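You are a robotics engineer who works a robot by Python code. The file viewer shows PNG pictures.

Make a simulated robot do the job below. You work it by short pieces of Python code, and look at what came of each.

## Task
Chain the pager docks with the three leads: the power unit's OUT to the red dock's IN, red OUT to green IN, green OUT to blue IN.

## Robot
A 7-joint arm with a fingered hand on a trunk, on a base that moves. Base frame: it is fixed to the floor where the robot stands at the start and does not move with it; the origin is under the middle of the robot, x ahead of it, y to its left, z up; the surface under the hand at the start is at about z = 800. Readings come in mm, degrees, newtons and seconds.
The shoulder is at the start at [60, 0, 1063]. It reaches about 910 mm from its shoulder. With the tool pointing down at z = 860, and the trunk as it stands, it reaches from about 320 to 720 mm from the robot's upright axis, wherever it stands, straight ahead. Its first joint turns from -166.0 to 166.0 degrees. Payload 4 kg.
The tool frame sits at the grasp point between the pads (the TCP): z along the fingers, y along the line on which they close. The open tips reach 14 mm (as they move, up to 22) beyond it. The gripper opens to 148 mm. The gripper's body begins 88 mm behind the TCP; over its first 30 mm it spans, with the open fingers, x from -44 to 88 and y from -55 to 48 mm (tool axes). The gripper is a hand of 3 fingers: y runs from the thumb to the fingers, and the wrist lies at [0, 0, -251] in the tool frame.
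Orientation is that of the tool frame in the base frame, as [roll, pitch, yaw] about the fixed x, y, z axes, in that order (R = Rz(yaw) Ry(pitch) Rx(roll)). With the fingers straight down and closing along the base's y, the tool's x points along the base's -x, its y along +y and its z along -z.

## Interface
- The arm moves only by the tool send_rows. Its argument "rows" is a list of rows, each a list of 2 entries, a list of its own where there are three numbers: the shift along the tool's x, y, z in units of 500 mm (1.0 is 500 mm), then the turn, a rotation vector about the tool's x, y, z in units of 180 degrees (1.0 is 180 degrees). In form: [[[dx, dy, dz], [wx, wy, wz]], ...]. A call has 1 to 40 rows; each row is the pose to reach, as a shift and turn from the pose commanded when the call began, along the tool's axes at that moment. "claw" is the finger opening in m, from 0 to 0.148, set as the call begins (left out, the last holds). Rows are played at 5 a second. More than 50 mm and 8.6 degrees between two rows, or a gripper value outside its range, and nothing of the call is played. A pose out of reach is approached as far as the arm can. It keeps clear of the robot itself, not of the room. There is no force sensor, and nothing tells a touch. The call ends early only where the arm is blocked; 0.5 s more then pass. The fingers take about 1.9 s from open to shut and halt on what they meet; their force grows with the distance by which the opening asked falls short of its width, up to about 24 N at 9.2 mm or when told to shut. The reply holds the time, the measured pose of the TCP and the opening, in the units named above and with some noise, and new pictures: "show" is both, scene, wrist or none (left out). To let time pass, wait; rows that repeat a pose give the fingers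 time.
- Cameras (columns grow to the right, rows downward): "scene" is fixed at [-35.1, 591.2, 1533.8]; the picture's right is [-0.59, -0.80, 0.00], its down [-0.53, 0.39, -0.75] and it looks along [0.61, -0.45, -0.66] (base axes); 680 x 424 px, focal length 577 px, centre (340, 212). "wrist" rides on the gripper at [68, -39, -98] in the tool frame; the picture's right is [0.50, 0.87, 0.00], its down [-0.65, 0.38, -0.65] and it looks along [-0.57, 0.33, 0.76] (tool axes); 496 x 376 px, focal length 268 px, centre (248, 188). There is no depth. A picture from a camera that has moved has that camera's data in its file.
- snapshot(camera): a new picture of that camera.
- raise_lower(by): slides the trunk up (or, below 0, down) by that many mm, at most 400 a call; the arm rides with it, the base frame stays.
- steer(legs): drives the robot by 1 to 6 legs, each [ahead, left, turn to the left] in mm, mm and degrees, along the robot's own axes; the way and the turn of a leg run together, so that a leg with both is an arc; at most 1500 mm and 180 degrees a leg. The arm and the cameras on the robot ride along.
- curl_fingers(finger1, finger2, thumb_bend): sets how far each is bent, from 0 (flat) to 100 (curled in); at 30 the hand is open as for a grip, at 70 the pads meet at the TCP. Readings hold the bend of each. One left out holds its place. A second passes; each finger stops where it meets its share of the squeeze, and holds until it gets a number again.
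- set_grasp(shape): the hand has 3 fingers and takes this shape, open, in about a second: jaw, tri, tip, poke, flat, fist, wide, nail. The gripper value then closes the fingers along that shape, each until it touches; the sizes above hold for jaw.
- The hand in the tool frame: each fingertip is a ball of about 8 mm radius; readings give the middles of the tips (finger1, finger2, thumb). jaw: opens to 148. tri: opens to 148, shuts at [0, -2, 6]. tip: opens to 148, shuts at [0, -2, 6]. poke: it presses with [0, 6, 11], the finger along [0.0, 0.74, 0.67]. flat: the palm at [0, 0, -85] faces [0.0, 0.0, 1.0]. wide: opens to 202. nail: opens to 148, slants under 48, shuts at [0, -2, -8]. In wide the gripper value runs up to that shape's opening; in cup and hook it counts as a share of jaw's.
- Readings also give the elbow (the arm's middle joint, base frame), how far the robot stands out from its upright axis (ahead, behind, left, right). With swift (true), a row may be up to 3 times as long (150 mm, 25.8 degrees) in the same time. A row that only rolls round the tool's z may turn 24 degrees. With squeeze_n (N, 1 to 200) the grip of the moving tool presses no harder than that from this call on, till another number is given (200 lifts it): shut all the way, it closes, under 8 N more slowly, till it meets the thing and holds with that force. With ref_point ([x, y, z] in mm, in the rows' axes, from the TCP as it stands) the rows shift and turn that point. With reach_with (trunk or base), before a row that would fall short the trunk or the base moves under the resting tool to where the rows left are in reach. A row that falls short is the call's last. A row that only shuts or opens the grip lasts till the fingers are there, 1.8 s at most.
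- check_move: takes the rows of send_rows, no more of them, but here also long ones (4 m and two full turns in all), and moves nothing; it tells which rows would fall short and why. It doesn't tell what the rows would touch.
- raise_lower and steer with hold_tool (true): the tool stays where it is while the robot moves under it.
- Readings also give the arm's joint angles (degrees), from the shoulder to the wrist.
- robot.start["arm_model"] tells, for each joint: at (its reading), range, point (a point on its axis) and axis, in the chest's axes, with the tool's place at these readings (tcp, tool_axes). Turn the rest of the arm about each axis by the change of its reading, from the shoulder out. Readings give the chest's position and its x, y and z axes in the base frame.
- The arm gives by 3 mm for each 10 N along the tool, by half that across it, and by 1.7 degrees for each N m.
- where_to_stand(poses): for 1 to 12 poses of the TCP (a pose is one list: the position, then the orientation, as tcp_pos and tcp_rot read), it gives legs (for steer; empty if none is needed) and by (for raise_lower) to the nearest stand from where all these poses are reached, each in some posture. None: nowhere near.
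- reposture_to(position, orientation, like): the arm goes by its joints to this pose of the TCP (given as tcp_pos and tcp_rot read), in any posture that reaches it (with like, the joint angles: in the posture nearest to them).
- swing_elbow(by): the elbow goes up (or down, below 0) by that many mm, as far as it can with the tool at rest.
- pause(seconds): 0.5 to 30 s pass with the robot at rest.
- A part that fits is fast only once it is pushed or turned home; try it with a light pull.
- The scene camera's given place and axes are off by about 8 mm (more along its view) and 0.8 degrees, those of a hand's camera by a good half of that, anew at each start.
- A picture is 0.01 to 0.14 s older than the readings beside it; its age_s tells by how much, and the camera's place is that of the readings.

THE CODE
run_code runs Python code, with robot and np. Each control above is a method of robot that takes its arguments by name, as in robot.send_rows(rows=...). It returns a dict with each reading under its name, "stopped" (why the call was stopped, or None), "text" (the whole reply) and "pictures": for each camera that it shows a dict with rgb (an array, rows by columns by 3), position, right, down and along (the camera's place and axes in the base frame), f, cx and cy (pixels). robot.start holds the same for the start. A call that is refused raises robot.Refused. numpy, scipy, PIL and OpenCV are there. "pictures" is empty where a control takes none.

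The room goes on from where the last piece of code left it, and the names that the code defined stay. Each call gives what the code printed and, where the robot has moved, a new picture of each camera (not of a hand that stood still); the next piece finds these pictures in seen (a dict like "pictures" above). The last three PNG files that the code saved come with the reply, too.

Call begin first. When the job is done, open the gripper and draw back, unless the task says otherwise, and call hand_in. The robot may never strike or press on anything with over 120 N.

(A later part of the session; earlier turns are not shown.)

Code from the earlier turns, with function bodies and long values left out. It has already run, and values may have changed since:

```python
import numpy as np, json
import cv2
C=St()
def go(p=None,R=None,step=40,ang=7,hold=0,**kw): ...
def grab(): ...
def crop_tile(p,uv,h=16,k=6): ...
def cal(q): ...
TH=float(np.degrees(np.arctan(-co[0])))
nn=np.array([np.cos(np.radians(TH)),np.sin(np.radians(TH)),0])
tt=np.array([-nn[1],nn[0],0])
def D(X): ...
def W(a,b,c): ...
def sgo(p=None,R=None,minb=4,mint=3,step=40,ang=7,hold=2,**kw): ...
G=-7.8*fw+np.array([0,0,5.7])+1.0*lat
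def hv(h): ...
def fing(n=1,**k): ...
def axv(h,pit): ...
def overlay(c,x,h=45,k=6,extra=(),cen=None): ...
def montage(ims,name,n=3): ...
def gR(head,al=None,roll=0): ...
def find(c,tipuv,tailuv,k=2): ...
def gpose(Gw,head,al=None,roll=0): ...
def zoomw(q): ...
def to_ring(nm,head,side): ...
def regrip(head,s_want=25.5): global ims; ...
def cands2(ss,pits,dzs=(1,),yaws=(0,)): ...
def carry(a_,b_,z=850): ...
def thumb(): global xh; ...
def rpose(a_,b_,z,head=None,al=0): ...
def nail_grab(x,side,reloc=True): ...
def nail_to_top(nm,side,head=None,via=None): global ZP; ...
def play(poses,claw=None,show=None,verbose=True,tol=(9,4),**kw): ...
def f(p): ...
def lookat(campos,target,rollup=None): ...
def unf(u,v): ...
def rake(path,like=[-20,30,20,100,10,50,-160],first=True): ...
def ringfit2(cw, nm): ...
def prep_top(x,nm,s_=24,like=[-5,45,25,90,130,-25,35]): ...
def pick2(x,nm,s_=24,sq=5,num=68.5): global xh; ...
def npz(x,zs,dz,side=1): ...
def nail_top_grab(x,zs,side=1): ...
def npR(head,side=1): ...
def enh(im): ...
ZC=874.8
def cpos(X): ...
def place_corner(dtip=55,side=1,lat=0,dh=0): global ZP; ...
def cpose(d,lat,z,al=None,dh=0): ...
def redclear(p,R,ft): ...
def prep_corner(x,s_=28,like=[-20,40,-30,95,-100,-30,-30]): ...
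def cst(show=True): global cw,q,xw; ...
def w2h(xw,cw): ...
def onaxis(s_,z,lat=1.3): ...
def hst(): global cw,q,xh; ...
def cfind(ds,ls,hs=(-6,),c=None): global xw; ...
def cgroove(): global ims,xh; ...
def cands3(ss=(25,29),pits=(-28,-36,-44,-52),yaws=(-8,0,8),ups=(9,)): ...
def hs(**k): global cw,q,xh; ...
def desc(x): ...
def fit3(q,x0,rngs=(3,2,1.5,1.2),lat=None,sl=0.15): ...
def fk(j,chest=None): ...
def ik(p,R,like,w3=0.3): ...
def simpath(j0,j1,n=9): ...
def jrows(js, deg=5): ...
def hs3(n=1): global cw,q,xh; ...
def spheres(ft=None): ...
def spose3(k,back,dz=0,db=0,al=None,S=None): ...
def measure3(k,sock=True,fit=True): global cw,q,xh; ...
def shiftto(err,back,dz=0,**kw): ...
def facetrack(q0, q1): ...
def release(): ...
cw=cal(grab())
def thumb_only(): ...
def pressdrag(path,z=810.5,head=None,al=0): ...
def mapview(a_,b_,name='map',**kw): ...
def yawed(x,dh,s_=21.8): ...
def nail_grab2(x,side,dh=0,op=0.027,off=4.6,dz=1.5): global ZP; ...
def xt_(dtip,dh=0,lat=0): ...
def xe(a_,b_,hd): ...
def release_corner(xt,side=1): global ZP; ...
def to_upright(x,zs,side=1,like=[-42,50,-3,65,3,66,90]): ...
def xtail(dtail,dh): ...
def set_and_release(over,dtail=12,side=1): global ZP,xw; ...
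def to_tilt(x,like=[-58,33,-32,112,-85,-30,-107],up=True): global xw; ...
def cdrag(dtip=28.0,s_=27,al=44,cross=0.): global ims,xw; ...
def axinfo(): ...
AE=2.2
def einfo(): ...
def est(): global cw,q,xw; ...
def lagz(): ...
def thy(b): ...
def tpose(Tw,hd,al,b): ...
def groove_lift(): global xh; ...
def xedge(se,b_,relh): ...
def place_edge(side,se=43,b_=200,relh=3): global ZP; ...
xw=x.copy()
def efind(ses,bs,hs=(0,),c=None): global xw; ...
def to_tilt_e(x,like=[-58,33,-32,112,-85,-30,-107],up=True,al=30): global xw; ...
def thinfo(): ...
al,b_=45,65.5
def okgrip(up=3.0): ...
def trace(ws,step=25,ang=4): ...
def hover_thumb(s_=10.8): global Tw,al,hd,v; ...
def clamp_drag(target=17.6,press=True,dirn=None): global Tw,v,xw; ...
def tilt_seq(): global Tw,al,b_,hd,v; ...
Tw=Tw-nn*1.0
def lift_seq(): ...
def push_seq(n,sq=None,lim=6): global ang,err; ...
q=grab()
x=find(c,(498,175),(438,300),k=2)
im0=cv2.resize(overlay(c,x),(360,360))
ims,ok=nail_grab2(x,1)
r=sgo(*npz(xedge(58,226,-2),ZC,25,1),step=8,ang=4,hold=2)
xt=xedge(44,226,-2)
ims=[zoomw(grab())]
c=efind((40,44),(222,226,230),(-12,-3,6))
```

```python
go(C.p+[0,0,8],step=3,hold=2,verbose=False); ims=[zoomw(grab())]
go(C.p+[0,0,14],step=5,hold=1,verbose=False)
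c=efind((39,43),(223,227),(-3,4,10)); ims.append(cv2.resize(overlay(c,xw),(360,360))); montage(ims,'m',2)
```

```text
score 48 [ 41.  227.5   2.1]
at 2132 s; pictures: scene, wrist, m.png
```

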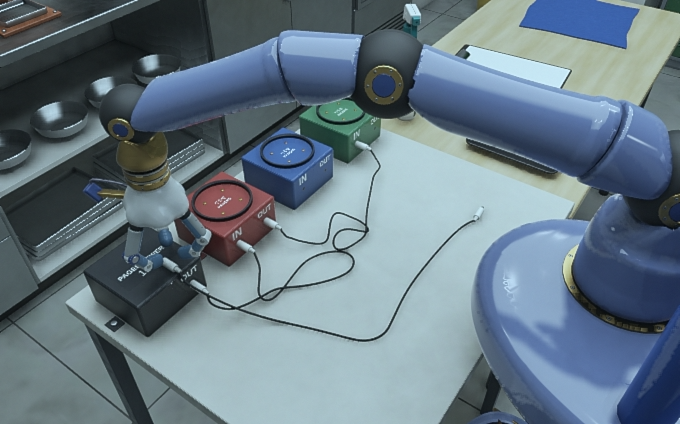

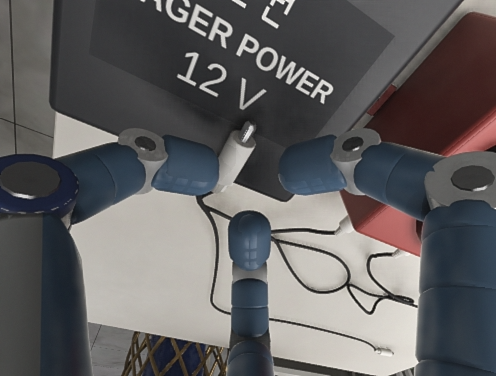

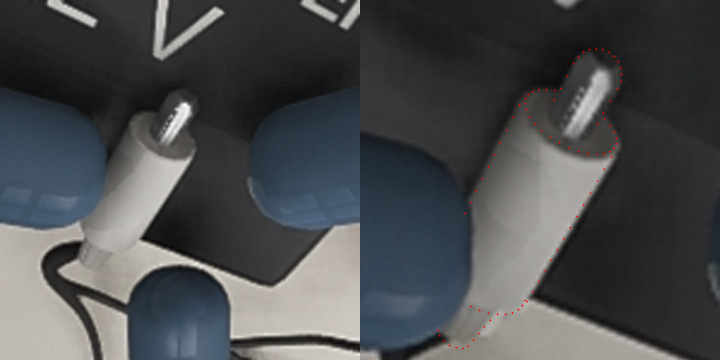

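```python
im1=cv2.resize(to_tilt_e(xw.copy()),(360,360))
ims=[im1]; hover_thumb(10.5); montage(ims,'m',4)
```

```text
t 2142.1 tcp [561.0, 428.3, 997.3] [-139.9, 0.0, -69.3] err [-0.24  0.59 -0.52] [ 0.04 -0.09  0.01] gap 22.3 bend [65.0, 64.0, 64.0]
[-72.4, 34.8, -23.3, 105.3, -47.5, 12.6, -99.8] [226.8, 205.0, 1397.5] None
fingers [63.0, 63.0, 55.0] [[17.4, 9.8, 5.8], [-17.3, 10.5, 5.9], [0.1, -36.5, 5.9]] 34.3
clear (np.float64(7.5), 'f150-box0') (np.float64(82.5), 'f150')
t 2146.1 tcp [609.0, 443.2, 902.0] [-150.2, -0.1, -69.6] err [ 0.53 -0.38  0.18] [-0.16  0.15 -0.29] gap 34.3 bend [63.0, 63.0, 54.0]
[-49.9, 50.0, -1.3, 86.8, -38.9, 20.9, -117.3] [325.7, 214.1, 1330.9]
score 77 [ 41.1 229.6   4.3]
fingers [63.0, 63.0, 54.0] [[17.4, 9.8, 5.8], [-17.3, 10.5, 5.9], [0.1, -36.5, 5.9]] 34.3
fingers [63.0, 63.0, 64.0] [[17.4, 9.8, 5.8], [-17.3, 10.5, 5.9], [-0.4, -23.2, 7.1]] 22.5
sc 84 edge at s 41.8 tip b 229.9 head 4.4 | G [ 14.5 228.4  19.5] s 27.2 lat 0.7 cmdz 19.3 [[17.4, 9.8, 5.8], [-17.3, 10.5, 5.9], [0.5, -18.8, 7.3]]
sc 77 edge at s 42.5 tip b 230.0 head 4.3 | G [ 16.1 228.5  14. ] s 26.3 lat 0.4 cmdz 13.8 [[17.4, 9.8, 5.8], [-17.3, 10.5, 5.9], [-0.1, -10.2, 5.1]]
   thumb s,lat,z [10.4  1.  22.5] thumb a-AE 31.9
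sc 79 edge at s 42.5 tip b 230.0 head 4.3 | G [ 16.1 228.5  14. ] s 26.3 lat 0.4 cmdz 13.8 [[17.4, 9.8, 5.8], [-17.3, 10.5, 5.9], [-0.1, -10.2, 5.1]]
   thumb s,lat,z [10.4  1.  22.5] thumb a-AE 31.9
at 2155 s; pictures: scene, wrist, m.png
```

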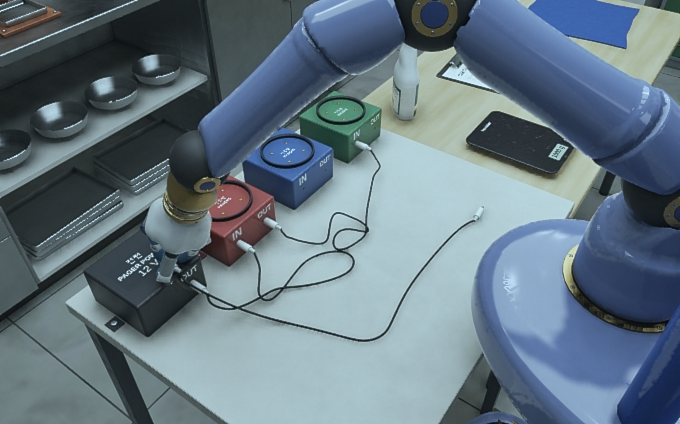

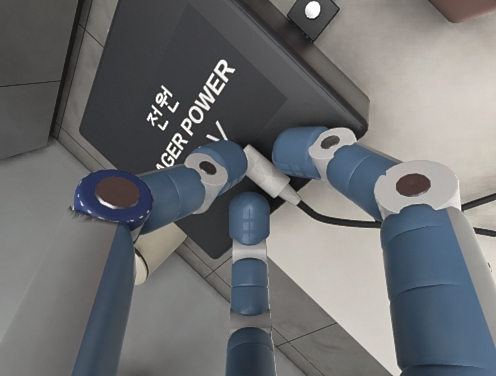

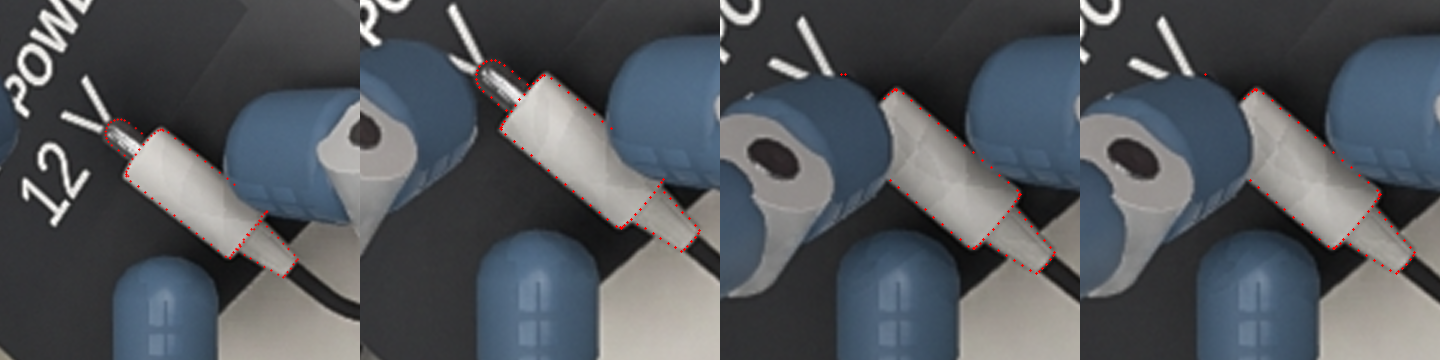

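```python
ims=[]; hd=TH+4.5; Tw=Tw-hv(hd)*0.4; go(*tpose(Tw,hd,al,69),step=1.2,ang=1,hold=1,verbose=False)
ok=clamp_drag(target=17.8); print(ok); montage(ims,'m',4)
```

```text
sc 74 edge at s 41.7 tip b 230.1 head 5.0 | G [ 14.2 228.4  12. ] s 27.3 lat 0.7 cmdz 9.1 [[17.4, 9.8, 5.8], [-17.3, 10.5, 5.9], [0.4, -8.4, 5.8]]
   thumb s,lat,z [12.7  0.2 19. ] thumb a-AE 28.8
sc 75 edge at s 37.3 tip b 230.5 head 4.8 | G [  8.3 229.6  11.4] s 28.9 lat 1.5 cmdz 9.1 [[19.2, 10.1, 4.8], [-17.9, 9.6, 6.1], [-0.2, -8.5, 6.0]]
   thumb s,lat,z [14.1  1.6 18.3] thumb a-AE 23.0
sc 66 edge at s 33.0 tip b 229.6 head 5.1 | G [  2.8 228.   12.2] s 30.0 lat 1.1 cmdz 9.1 [[19.2, 10.1, 4.8], [-17.9, 9.6, 6.1], [0.8, -9.7, 4.9]]
   thumb s,lat,z [14.6  0.2 20.6] thumb a-AE 18.2
sc 70 edge at s 26.2 tip b 230.3 head 5.8 | G [ -4.1 228.8  11.2] s 30.2 lat 1.5 cmdz 9.1 [[19.2, 10.1, 4.8], [-17.9, 9.6, 6.1], [-0.3, -10.1, 6.4]]
   thumb s,lat,z [13.8  1.5 18.4] thumb a-AE 12.2
sc 81 edge at s 20.9 tip b 229.8 head 5.4 | G [-10.4 228.2  11.6] s 31.2 lat 1.3 cmdz 9.1 [[19.2, 10.1, 4.8], [-17.9, 9.6, 6.1], [-0.3, -11.0, 6.6]]
   thumb s,lat,z [13.9  1.4 19.1] thumb a-AE 6.8
sc 73 edge at s 19.4 tip b 228.9 head 5.8 | G [-13.1 227.   11.3] s 32.5 lat 1.5 cmdz 9.1 [[19.2, 10.1, 4.8], [-17.9, 9.6, 6.1], [-0.1, -12.7, 6.6]]
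   thumb s,lat,z [13.6  1.1 19.5] thumb a-AE 5.6
sc 74 edge at s 18.3 tip b 229.1 head 6.0 | G [-15.  227.6  10.4] s 33.1 lat 1.9 cmdz 9.1 [[19.2, 10.1, 4.8], [-17.9, 9.6, 6.1], [-0.2, -12.8, 6.6]]
   thumb s,lat,z [14.2  1.7 18.7] thumb a-AE 3.9
True
at 2169 s; pictures: scene, wrist, m.png
```

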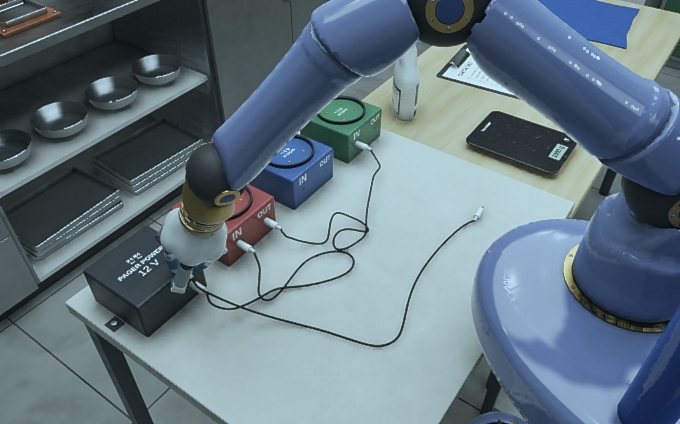

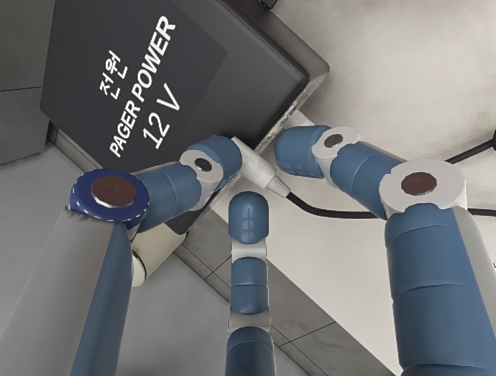

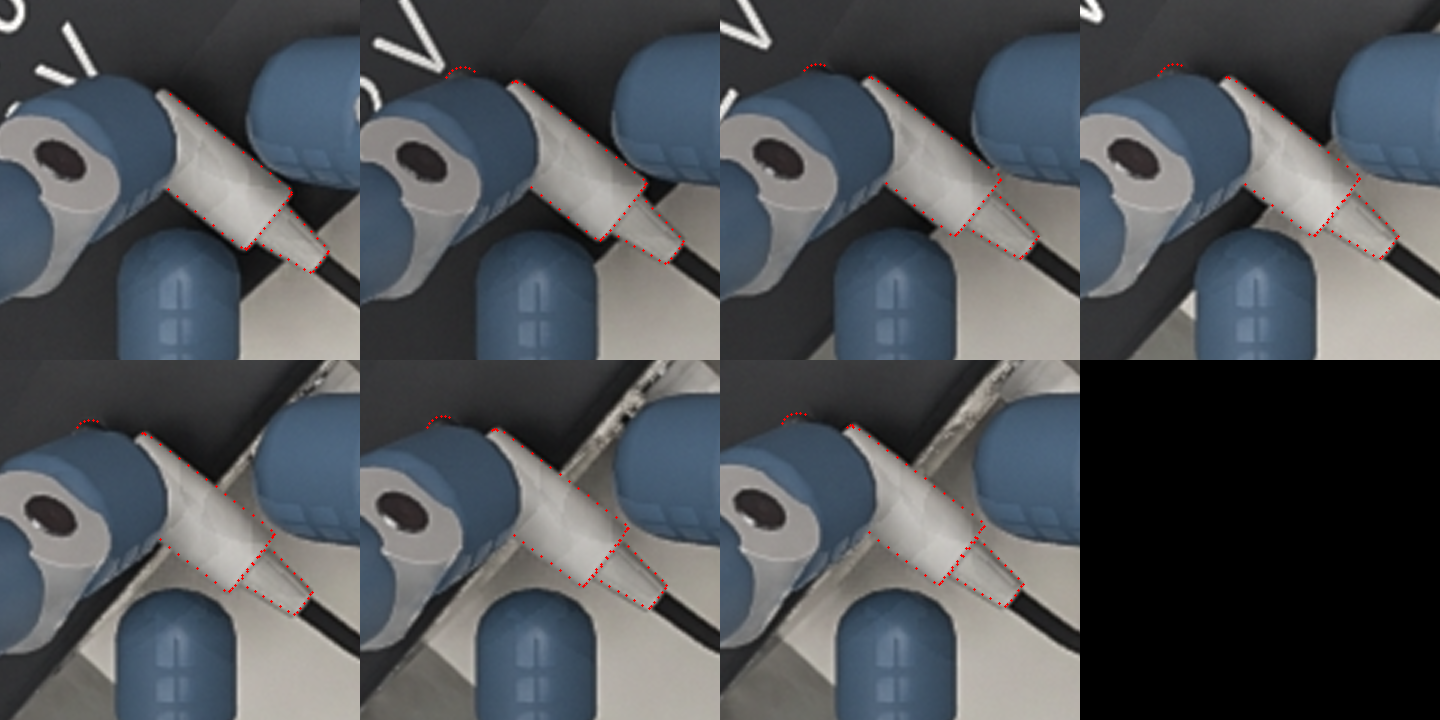

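```python
ims=[]; print(tilt_seq()); montage(ims,'m',4)
```

```text
sc 65 edge at s 16.7 tip b 228.0 head 5.1 | G [-16.5 226.2   7.9] s 33.2 lat 1.2 cmdz 6.6 [[19.2, 10.1, 4.8], [-17.9, 9.6, 6.1], [0.7, -13.8, 6.1]]
   thumb s,lat,z [14.7  0.1 19. ] thumb a-AE 2.0
sc 72 edge at s 16.2 tip b 228.8 head 5.1 | G [-17.2 228.1   4.5] s 33.3 lat 2.3 cmdz 3.9 [[19.2, 10.1, 4.8], [-17.9, 9.6, 6.1], [-0.7, -14.7, 4.9]]
   thumb s,lat,z [16.   2.3 19. ] thumb a-AE -0.0
sc 93 edge at s 17.4 tip b 228.1 head 4.7 | G [-17.1 227.4   2.4] s 34.4 lat 2.1 cmdz 1.2 [[19.2, 10.1, 4.8], [-17.9, 9.6, 6.1], [-0.2, -18.2, 7.4]]
   thumb s,lat,z [14.2  1.7 18.8] thumb a-AE 3.1
sc 94 edge at s 16.2 tip b 228.5 head 4.3 | G [-18.8 227.6   0.9] s 34.9 lat 1.7 cmdz -0.5 [[19.2, 10.1, 4.8], [-17.9, 9.6, 6.1], [0.6, -18.8, 6.1]]
   thumb s,lat,z [15.8  0.5 19.5] thumb a-AE 0.3
[-88.7, 61.8, -46.4, 104.2, -32.7, -10.4, -93.3] hd 2.72682276192284
True
at 2181 s; pictures: scene, wrist, m.png
```

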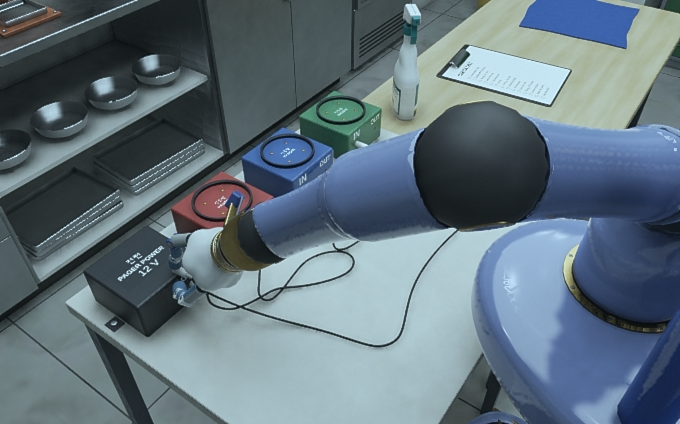

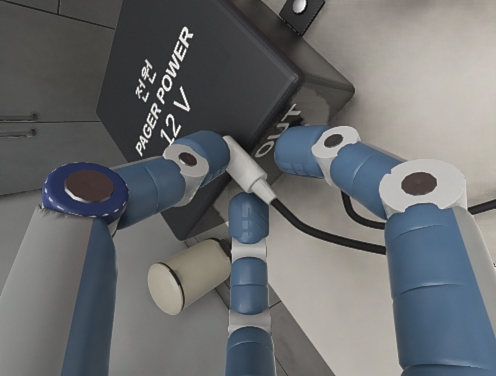

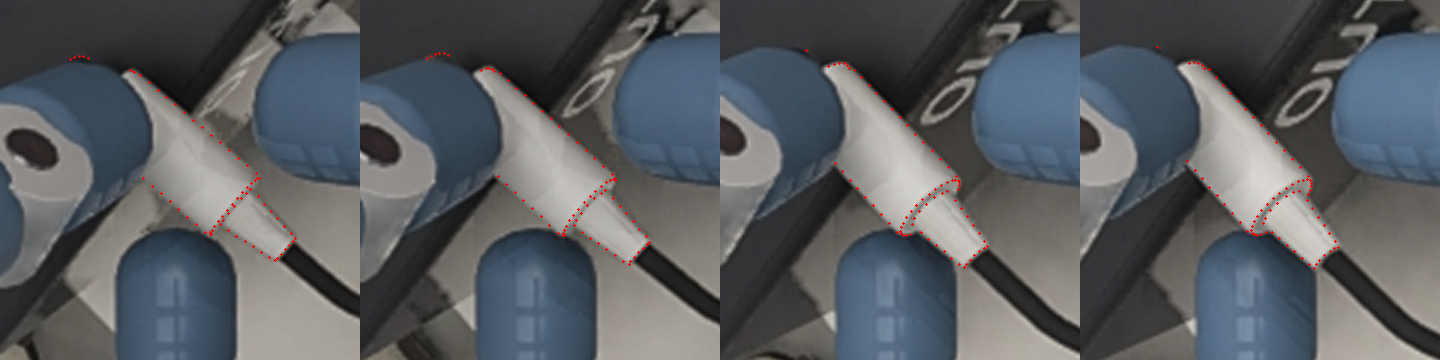

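```python
ims=[]
for al,b_,df in ((46,65.8,1.2),(48,66.2,0.6),(50,66.6,0.3)):
    Tw=Tw+nn*df
    go(*tpose(Tw,hd,al,b_),step=1.,ang=1,hold=0,verbose=False); robot.curl_fingers(thumb_bend=b_+.4); est(); v=thinfo()
    if abs(v[1]-1.2)>2.5: break
montage(ims,'m',4)
```

```text
sc 95 edge at s 18.1 tip b 227.7 head 4.5 | G [-14.7 227.3   1.4] s 32.7 lat 2.1 cmdz -0.4 [[19.2, 10.1, 4.8], [-17.9, 9.6, 6.1], [-0.2, -16.1, 6.3]]
   thumb s,lat,z [15.7  1.7 18.2] thumb a-AE 2.2
sc 92 edge at s 17.2 tip b 228.3 head 4.8 | G [-13.8 227.9   1.7] s 30.9 lat 2.2 cmdz -0.4 [[19.2, 10.1, 4.8], [-17.9, 9.6, 6.1], [0.7, -15.0, 6.5]]
   thumb s,lat,z [15.1  0.8 18.1] thumb a-AE 2.1
sc 91 edge at s 17.4 tip b 226.8 head 5.2 | G [-12.  226.7   1.1] s 29.1 lat 2.5 cmdz -0.2 [[19.2, 10.1, 4.8], [-17.9, 9.6, 6.1], [-0.9, -12.9, 5.9]]
   thumb s,lat,z [15.7  2.8 16.9] thumb a-AE 1.4
at 2188 s; pictures: scene, wrist, m.png
```

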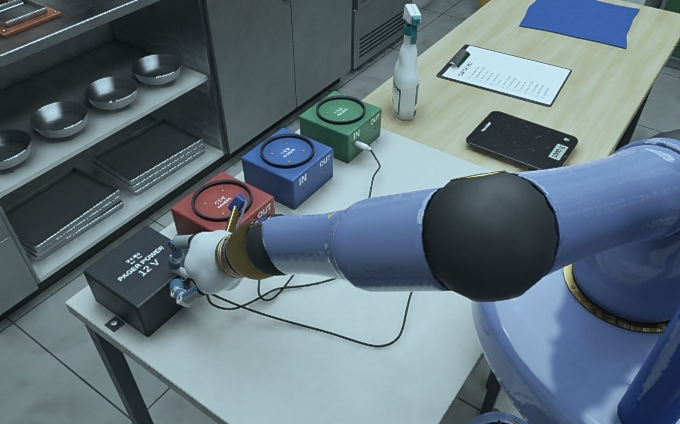

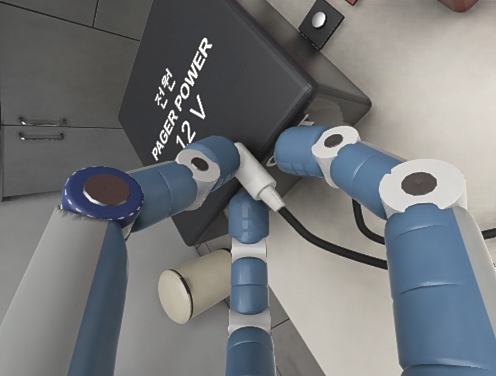

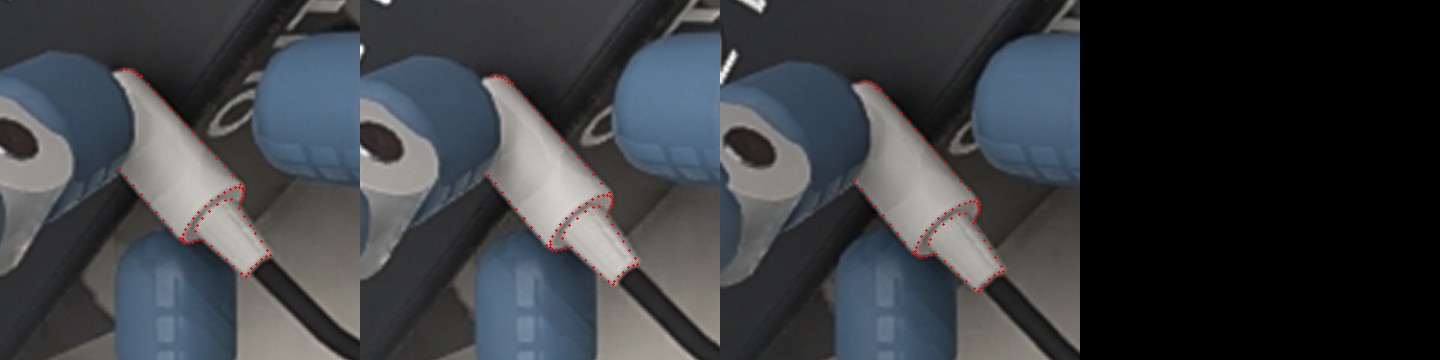

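```python
ims=[]
al,b_=48,66.0; Tw=Tw-nn*0.2-tt*0.6
robot.curl_fingers(thumb_bend=b_+.35); go(*tpose(Tw,hd,al,b_),step=1.,ang=1,hold=1,verbose=False); est(); v=thinfo()
Ga=D(cw['tp']+cw['tR']@G)[0]-AE
if Ga<-12.9:
    xh=w2h(xw,cw)
    for b in (65.5,66.5,67.4): fing(1,finger1=b,finger2=b)
    hs3(1); print(okgrip(3.5))
montage(ims,'m',4)
```

```text
sc 90 edge at s 17.4 tip b 227.4 head 6.3 | G [-13.9 225.8  -0.7] s 31.2 lat 1.8 cmdz -0.7 [[19.2, 10.1, 4.8], [-17.9, 9.6, 6.1], [-0.2, -20.2, 4.3]]
   thumb s,lat,z [13.5  0.9 21. ] thumb a-AE 3.8
fingers [65.0, 65.0, 62.0] [[15.9, 9.4, 6.2], [-15.2, 8.6, 5.7], [-0.2, -20.2, 4.3]] 17.2
fingers [66.0, 66.0, 62.0] [[13.8, 7.1, 5.8], [-13.6, 7.2, 5.4], [-0.4, -18.6, 4.0]] 15.2
fingers [67.0, 67.0, 62.0] [[11.0, 7.2, 6.1], [-11.8, 6.6, 5.9], [0.2, -20.3, 2.8]] 13.9
score 73 s 32.9 lat -0.4 up 4.3 yaw -0.1 pitch -4.2 [[11.0, 7.2, 6.1], [-11.8, 6.6, 5.9], [0.2, -20.3, 2.8]]
True
at 2194 s; pictures: scene, wrist, m.png
```

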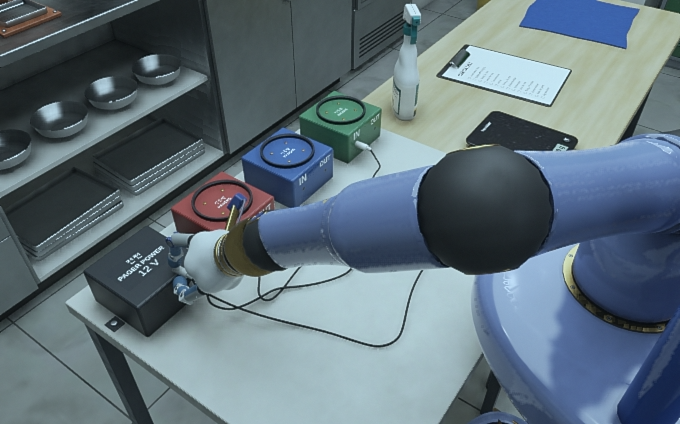

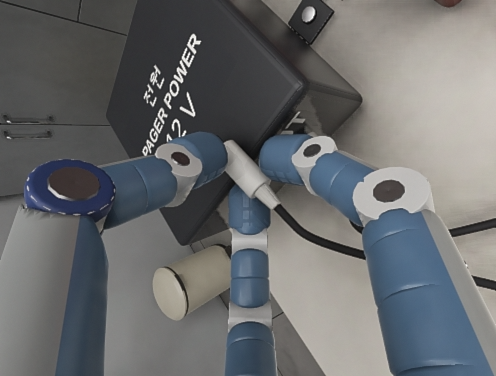

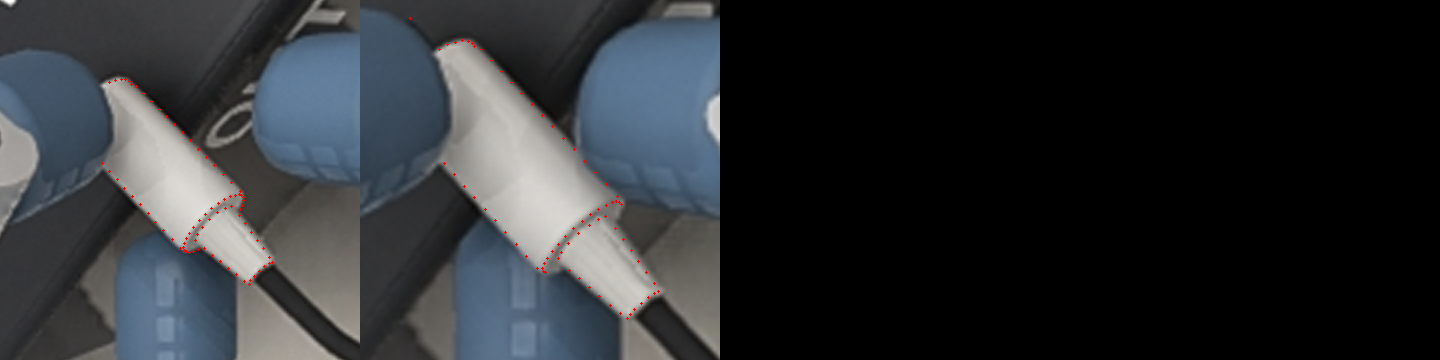

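```python
ims=[]
go(hold=0,verbose=False,squeeze_n=3); fing(1,thumb_bend=65); fing(1,thumb_bend=66); hs3(2); montage(ims,'m',2)
```

```text
fingers [67.0, 66.0, 65.0] [[12.0, 6.9, 6.6], [-12.8, 6.5, 7.3], [-0.5, -18.3, 7.0]] 12.6
fingers [66.0, 67.0, 66.0] [[12.2, 7.2, 7.5], [-12.4, 5.7, 6.0], [0.0, -17.1, 6.3]] 12.6
score 87 s 33.0 lat -0.5 up 4.2 yaw 3.6 pitch -9.6 [[12.2, 7.2, 7.5], [-12.4, 5.7, 6.0], [0.0, -17.1, 6.3]]
at 2197 s; pictures: scene, wrist, m.png
```

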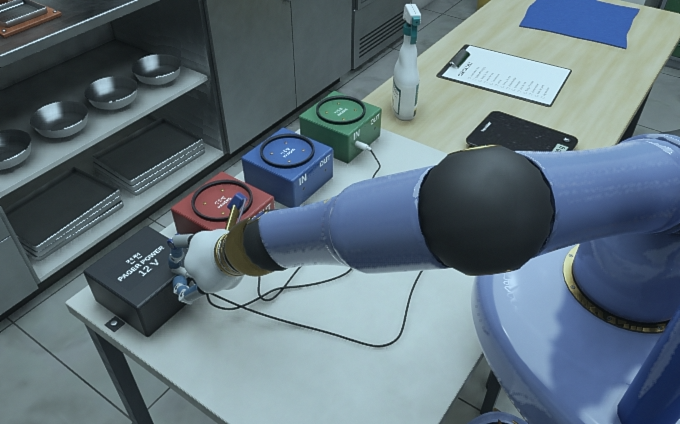

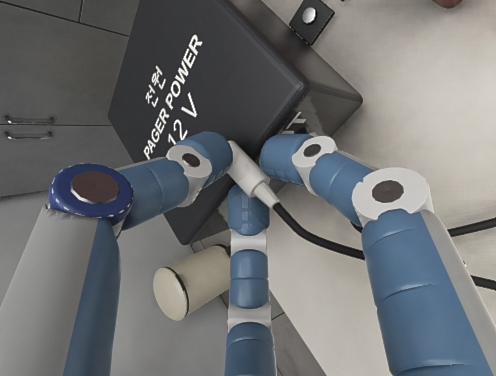

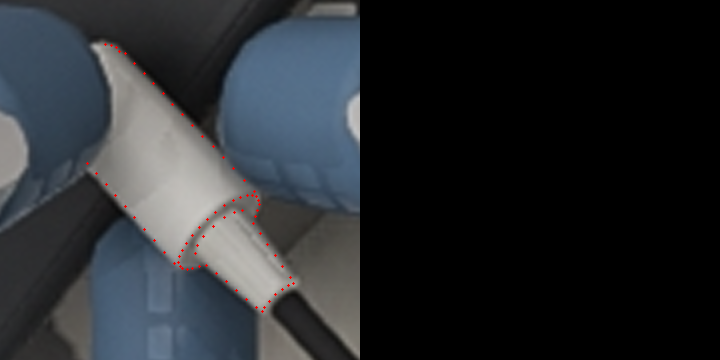

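```python
ims=[]
go(hold=0,verbose=False,squeeze_n=4); fing(1,thumb_bend=66.5); fing(1,finger1=65,finger2=65); est(); v=thinfo()
al,b_=49.3,66.5; Tw=Tw-nn*0.7
go(*tpose(Tw,hd,al,b_),step=1.,ang=1,hold=0,verbose=False); robot.curl_fingers(thumb_bend=66.9); est(); v=thinfo()
montage(ims,'m',4)
```

```text
fingers [67.0, 66.0, 66.0] [[10.7, 8.1, 7.6], [-14.0, 6.0, 5.9], [0.0, -17.1, 6.3]] 11.9
fingers [66.0, 65.0, 67.0] [[13.0, 8.6, 6.6], [-15.0, 6.8, 6.0], [-0.3, -15.8, 7.5]] 13.1
sc 89 edge at s 17.6 tip b 228.8 head 6.5 | G [-14.2 226.2   1.8] s 31.8 lat 1.0 cmdz -0.7 [[13.0, 8.6, 6.6], [-15.0, 6.8, 6.0], [-0.3, -15.8, 7.5]]
   thumb s,lat,z [14.7  0.2 18.2] thumb a-AE 2.9
sc 84 edge at s 16.5 tip b 229.4 head 8.7 | G [-13.6 225.7   1.5] s 30.1 lat 0.9 cmdz -0.2 [[13.0, 8.6, 6.6], [-15.0, 6.8, 6.0], [0.0, -16.6, 6.0]]
   thumb s,lat,z [14.  -0.8 19.8] thumb a-AE 2.5
at 2206 s; pictures: scene, wrist, m.png
```

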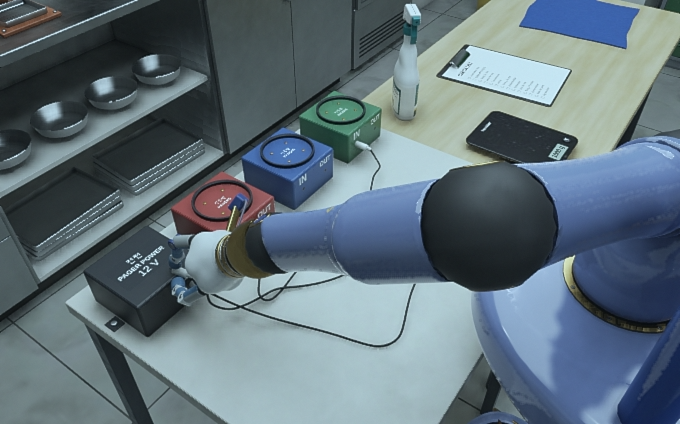

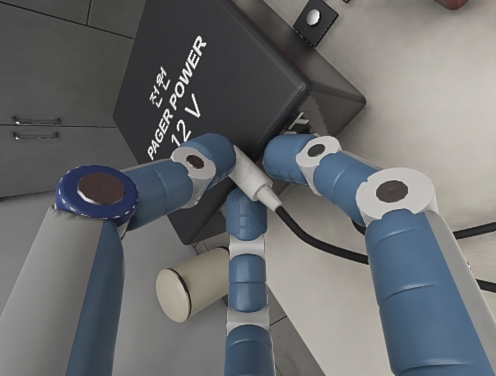

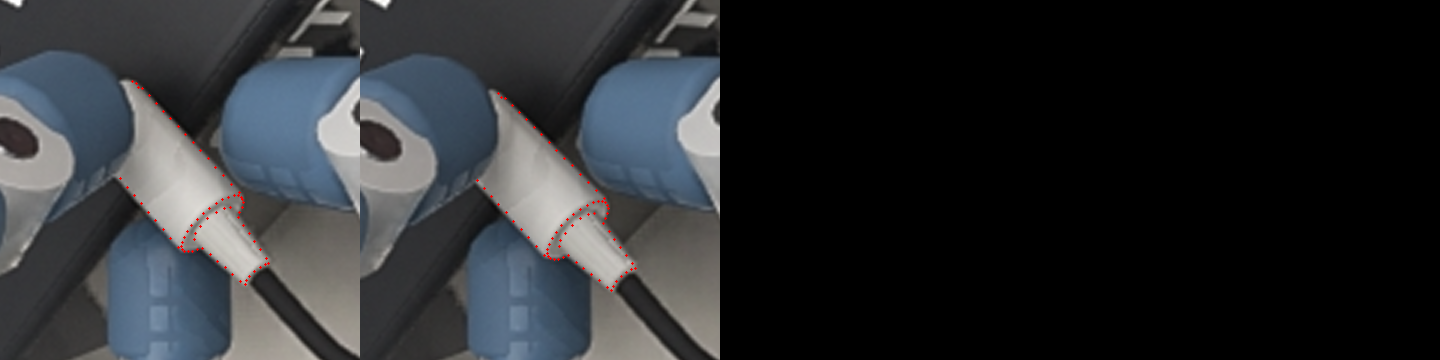

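```python
ims=[]
xh=w2h(xw,cw)
for b in (66.3,67.4): fing(1,finger1=b,finger2=b)
hs3(1); print(okgrip(3.5))
go(hold=0,verbose=False,squeeze_n=6); fing(2,finger1=68.2,finger2=68.2); hs3(1); print(okgrip(3.5))
montage(ims,'m',4)
```

```text
fingers [66.0, 66.0, 66.0] [[13.9, 8.3, 5.9], [-13.5, 7.1, 6.0], [-0.1, -14.7, 6.7]] 11.7
fingers [67.0, 66.0, 66.0] [[11.8, 6.9, 5.8], [-13.1, 7.4, 6.1], [-0.2, -15.7, 5.8]] 11.0
score 80 s 30.8 lat -0.5 up 4.1 yaw 8.6 pitch -10.0 [[11.8, 6.9, 5.8], [-12.1, 6.8, 6.1], [-0.2, -15.7, 5.8]]
True
fingers [67.0, 67.0, 66.0] [[12.0, 7.6, 7.3], [-11.0, 7.6, 7.0], [0.6, -16.1, 5.8]] 10.1
score 79 s 30.9 lat -0.9 up 4.6 yaw 8.7 pitch -9.7 [[12.0, 7.6, 7.3], [-11.0, 7.6, 7.0], [0.6, -16.1, 5.8]]
True
at 2212 s; pictures: scene, wrist, m.png
```

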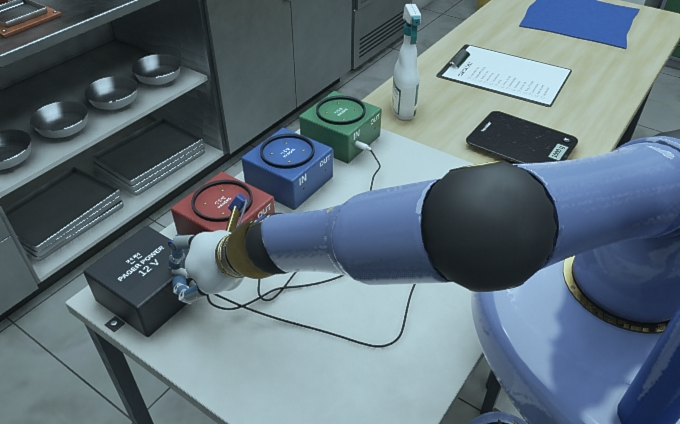

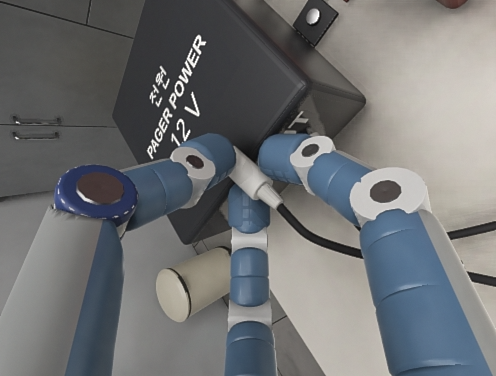

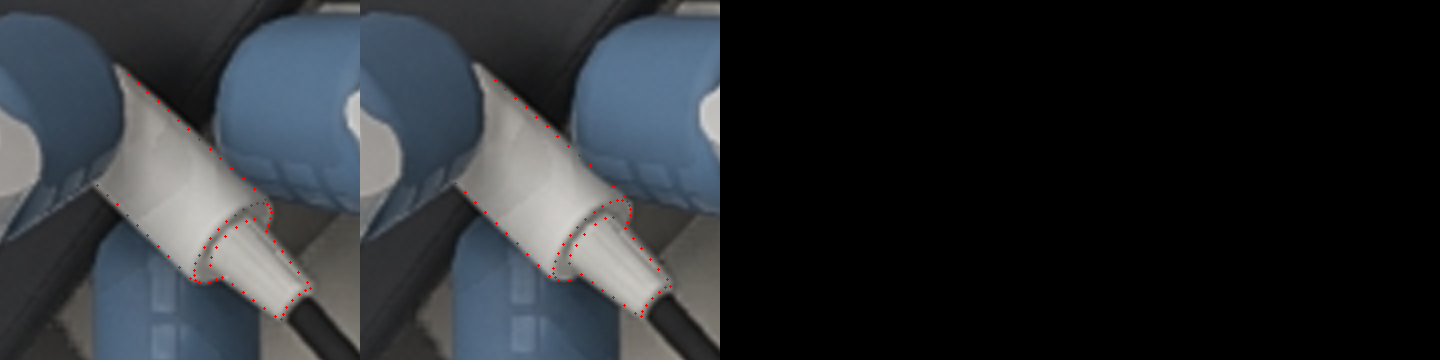

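```python
ims=[]
Gc=C.p+C.R@G; hd=hd+5; go(*gpose(Gc+[0,0,0.8],hd,al),step=1,ang=1.3,hold=1,verbose=False); xh[3]-=3; hs3(1)
go(C.p+[0,0,1.7],step=1,hold=1,verbose=False); hs3(2)
montage(ims,'m',4)
```

```text
score 78 s 31.6 lat -0.6 up 4.6 yaw 6.4 pitch -12.4 [[11.7, 8.3, 6.9], [-11.3, 5.8, 7.6], [-0.2, -16.0, 6.6]]
score 75 s 31.1 lat -1.0 up 4.6 yaw 10.7 pitch -19.2 [[11.4, 7.9, 6.5], [-9.4, 7.0, 5.4], [-0.2, -16.0, 6.6]]
at 2215 s; pictures: scene, wrist, m.png
```

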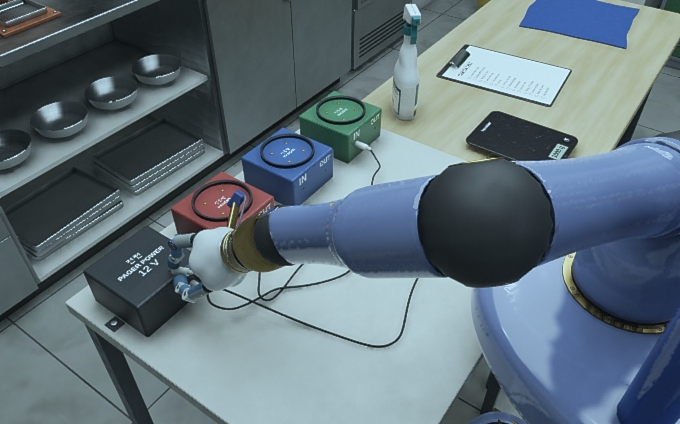

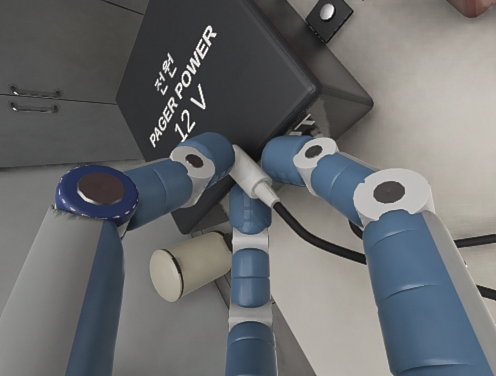

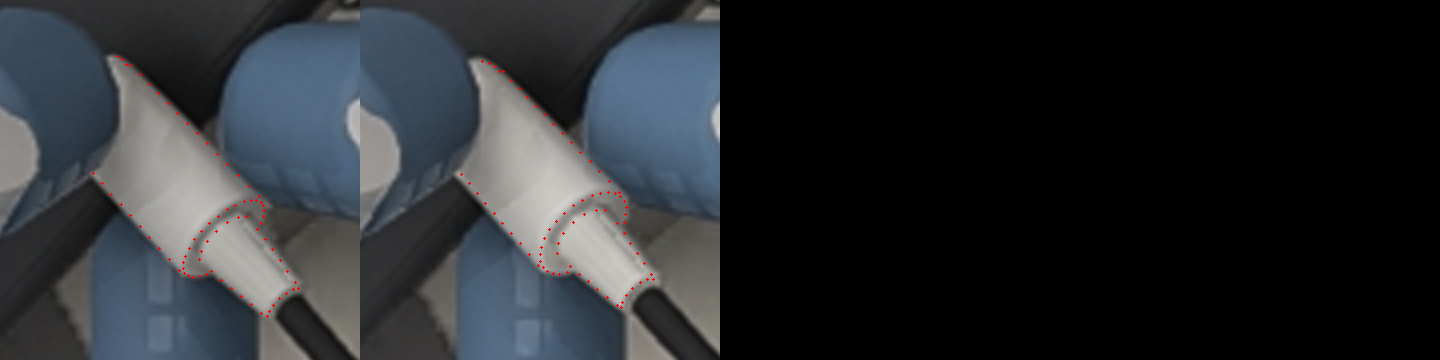

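```python
ims=[]
for dz,df in ((2.5,0),(3,0),(5,3)):
    go(C.p+[0,0,dz]+nn*df,step=1,hold=1,verbose=False); hs3(2)
    if not okgrip(2.8) or abs(xh[3])>16: break
print(D(C.p+C.R@G)-[AE,0,ZC]); montage(ims,'m',4)
```

```text
score 73 s 31.3 lat -0.6 up 5.7 yaw 6.9 pitch -30.7 [[11.4, 7.9, 6.5], [-11.1, 3.9, 7.6], [-0.2, -16.0, 6.6]]
score 72 s 30.6 lat -0.6 up 5.6 yaw 8.7 pitch -33.9 [[11.4, 7.9, 6.5], [-11.1, 3.9, 7.6], [-0.2, -16.0, 6.6]]
score 75 s 30.5 lat -0.6 up 5.6 yaw 8.8 pitch -34.4 [[11.4, 7.9, 6.5], [-11.1, 3.9, 7.6], [-0.2, -16.0, 6.6]]
[-10.44 225.49  12.77]
at 2220 s; pictures: scene, wrist, m.png
```

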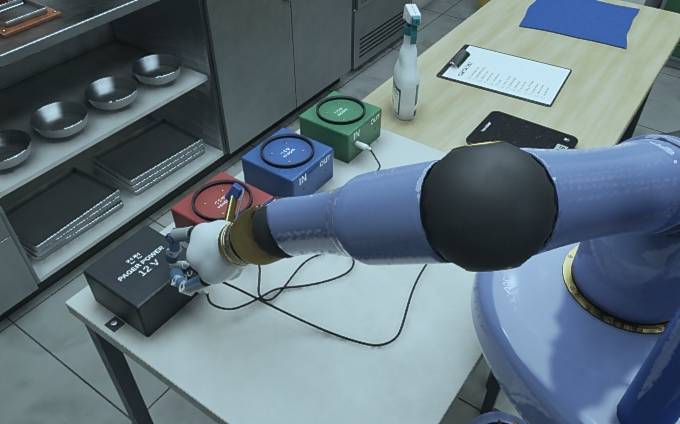

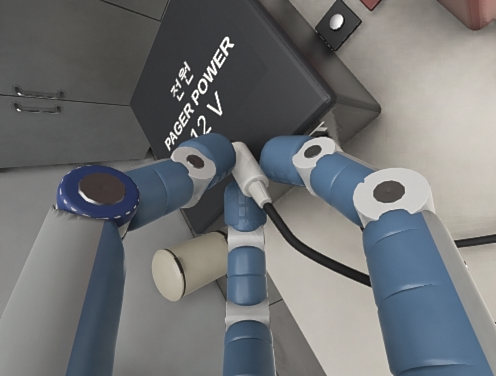

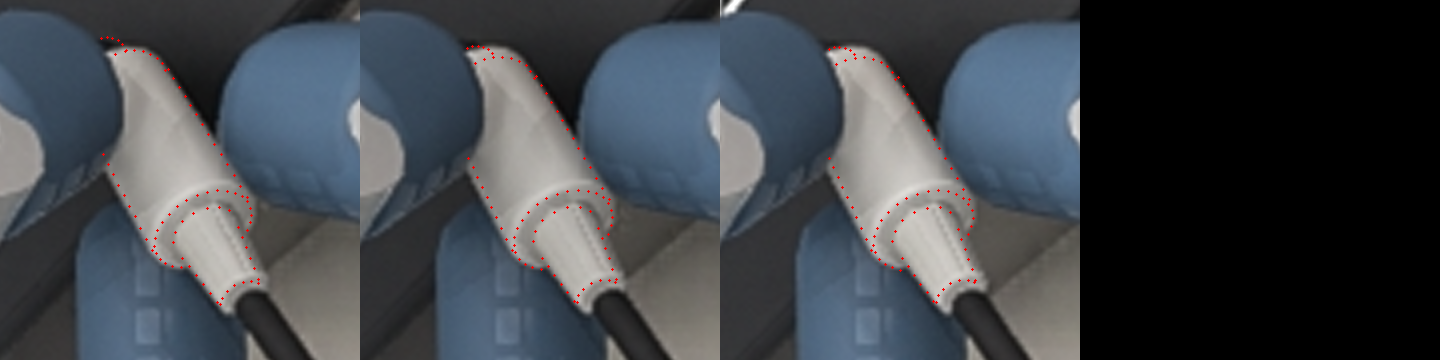

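```python
ims=[]
go(hold=0,verbose=False,squeeze_n=3); fing(1,thumb_bend=67.3); xh[3]=3; xh[4]=-28; hs3(2)
if okgrip(2.8):
    go(C.p+[0,0,7]+nn*4,step=2,hold=1,verbose=False); go(C.p+[0,0,7]+nn*22,step=3,hold=1,verbose=False); hs3(2)
    go(claw=0,squeeze_n=5,hold=5,verbose=False); hs3(2); hs3(1)
print(D(C.p+C.R@G)-[AE,0,ZC],q['r']['joint angles']); montage(ims,'m',4)
```

```text
fingers [67.0, 67.0, 66.0] [[11.4, 7.9, 6.5], [-11.0, 5.0, 6.7], [-0.1, -14.6, 5.8]] 10.5
score 64 s 30.1 lat -0.5 up 5.0 yaw 2.6 pitch -29.1 [[11.4, 7.9, 6.5], [-11.0, 7.0, 5.9], [-0.4, -13.8, 5.9]]
score 63 s 30.0 lat -0.7 up 6.0 yaw 3.2 pitch -39.1 [[11.4, 7.9, 6.5], [-10.9, 5.0, 5.6], [0.4, -13.8, 6.8]]
score 60 s 29.3 lat -0.7 up 5.6 yaw 2.1 pitch -39.7 [[11.1, 6.4, 6.3], [-10.3, 5.9, 6.2], [0.1, -11.4, 6.3]]
score 61 s 29.4 lat -0.8 up 5.6 yaw 2.6 pitch -40.1 [[11.1, 6.4, 6.3], [-10.3, 5.9, 6.2], [0.1, -11.4, 6.3]]
[ 15.56 225.49  26.77] [-87.9, 63.1, -51.2, 103.1, -32.6, -17.2, -96.4]
at 2228 s; pictures: scene, wrist, m.png
```

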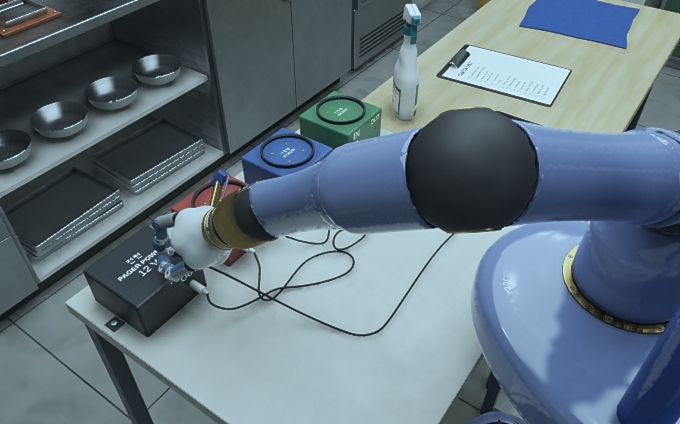

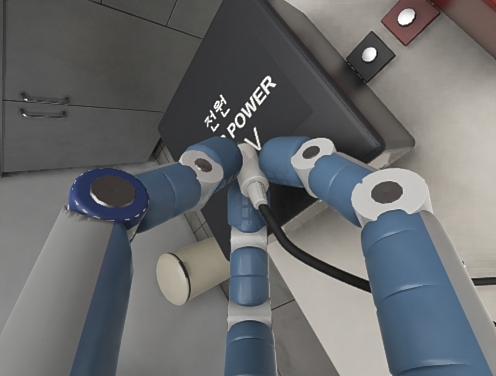

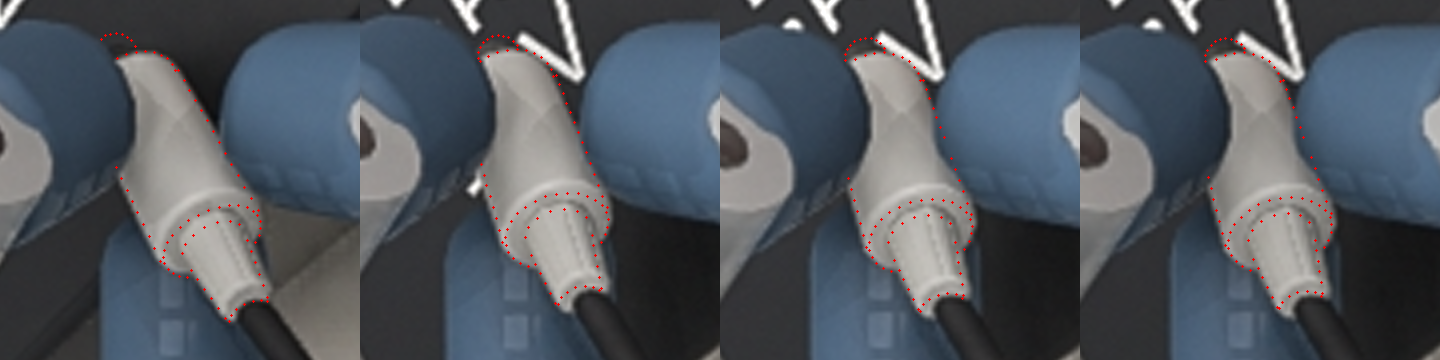

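```python
def hsM(ss=(28.5,30.5,32.5),ps=(-30,-36,-42,-48),ys=(-3,4),ups=(3,6)):
    global xh,q,cw
    q=grab(); cw=cal(q); res=[]
    for s_ in ss:
        for p_ in ps:
            for y_ in ys:
                for up in ups:
                    x0=np.array([*(gR(0)@G+axv(0,p_+90)*up+[0,-.7,0]+axv(y_,p_)*s_),y_,p_]); y,c,sc=fit3(q,x0,rngs=(3,2,1.5,1.2)); res.append((sc,y,c))
    res.sort(key=lambda r:-r[0])
    for sc,y,c in res[:4]: print('score %.0f s %.1f lat %.1f up %.1f yaw %.1f pitch %.1f'%(sc,*desc(y),y[3],y[4]))
    sc,xh,c=res[0]; ims.append(overlay(c,xh,h=45,k=8,cen=(250,175))); ims.append(np.ascontiguousarray(crop_tile(c,np.array([250,175]),45,8)))
ims=[]; hsM(); montage(ims,'m',2)
```

```text
score 74 s 31.4 lat -0.7 up 4.3 yaw 1.6 pitch -40.0
score 72 s 31.4 lat -0.7 up 4.0 yaw -7.4 pitch -43.5
score 72 s 30.0 lat -0.7 up 5.6 yaw -2.6 pitch -34.0
score 71 s 29.5 lat -0.8 up 5.6 yaw 3.7 pitch -40.6
at 2228 s; pictures: scene, wrist, m.png
```

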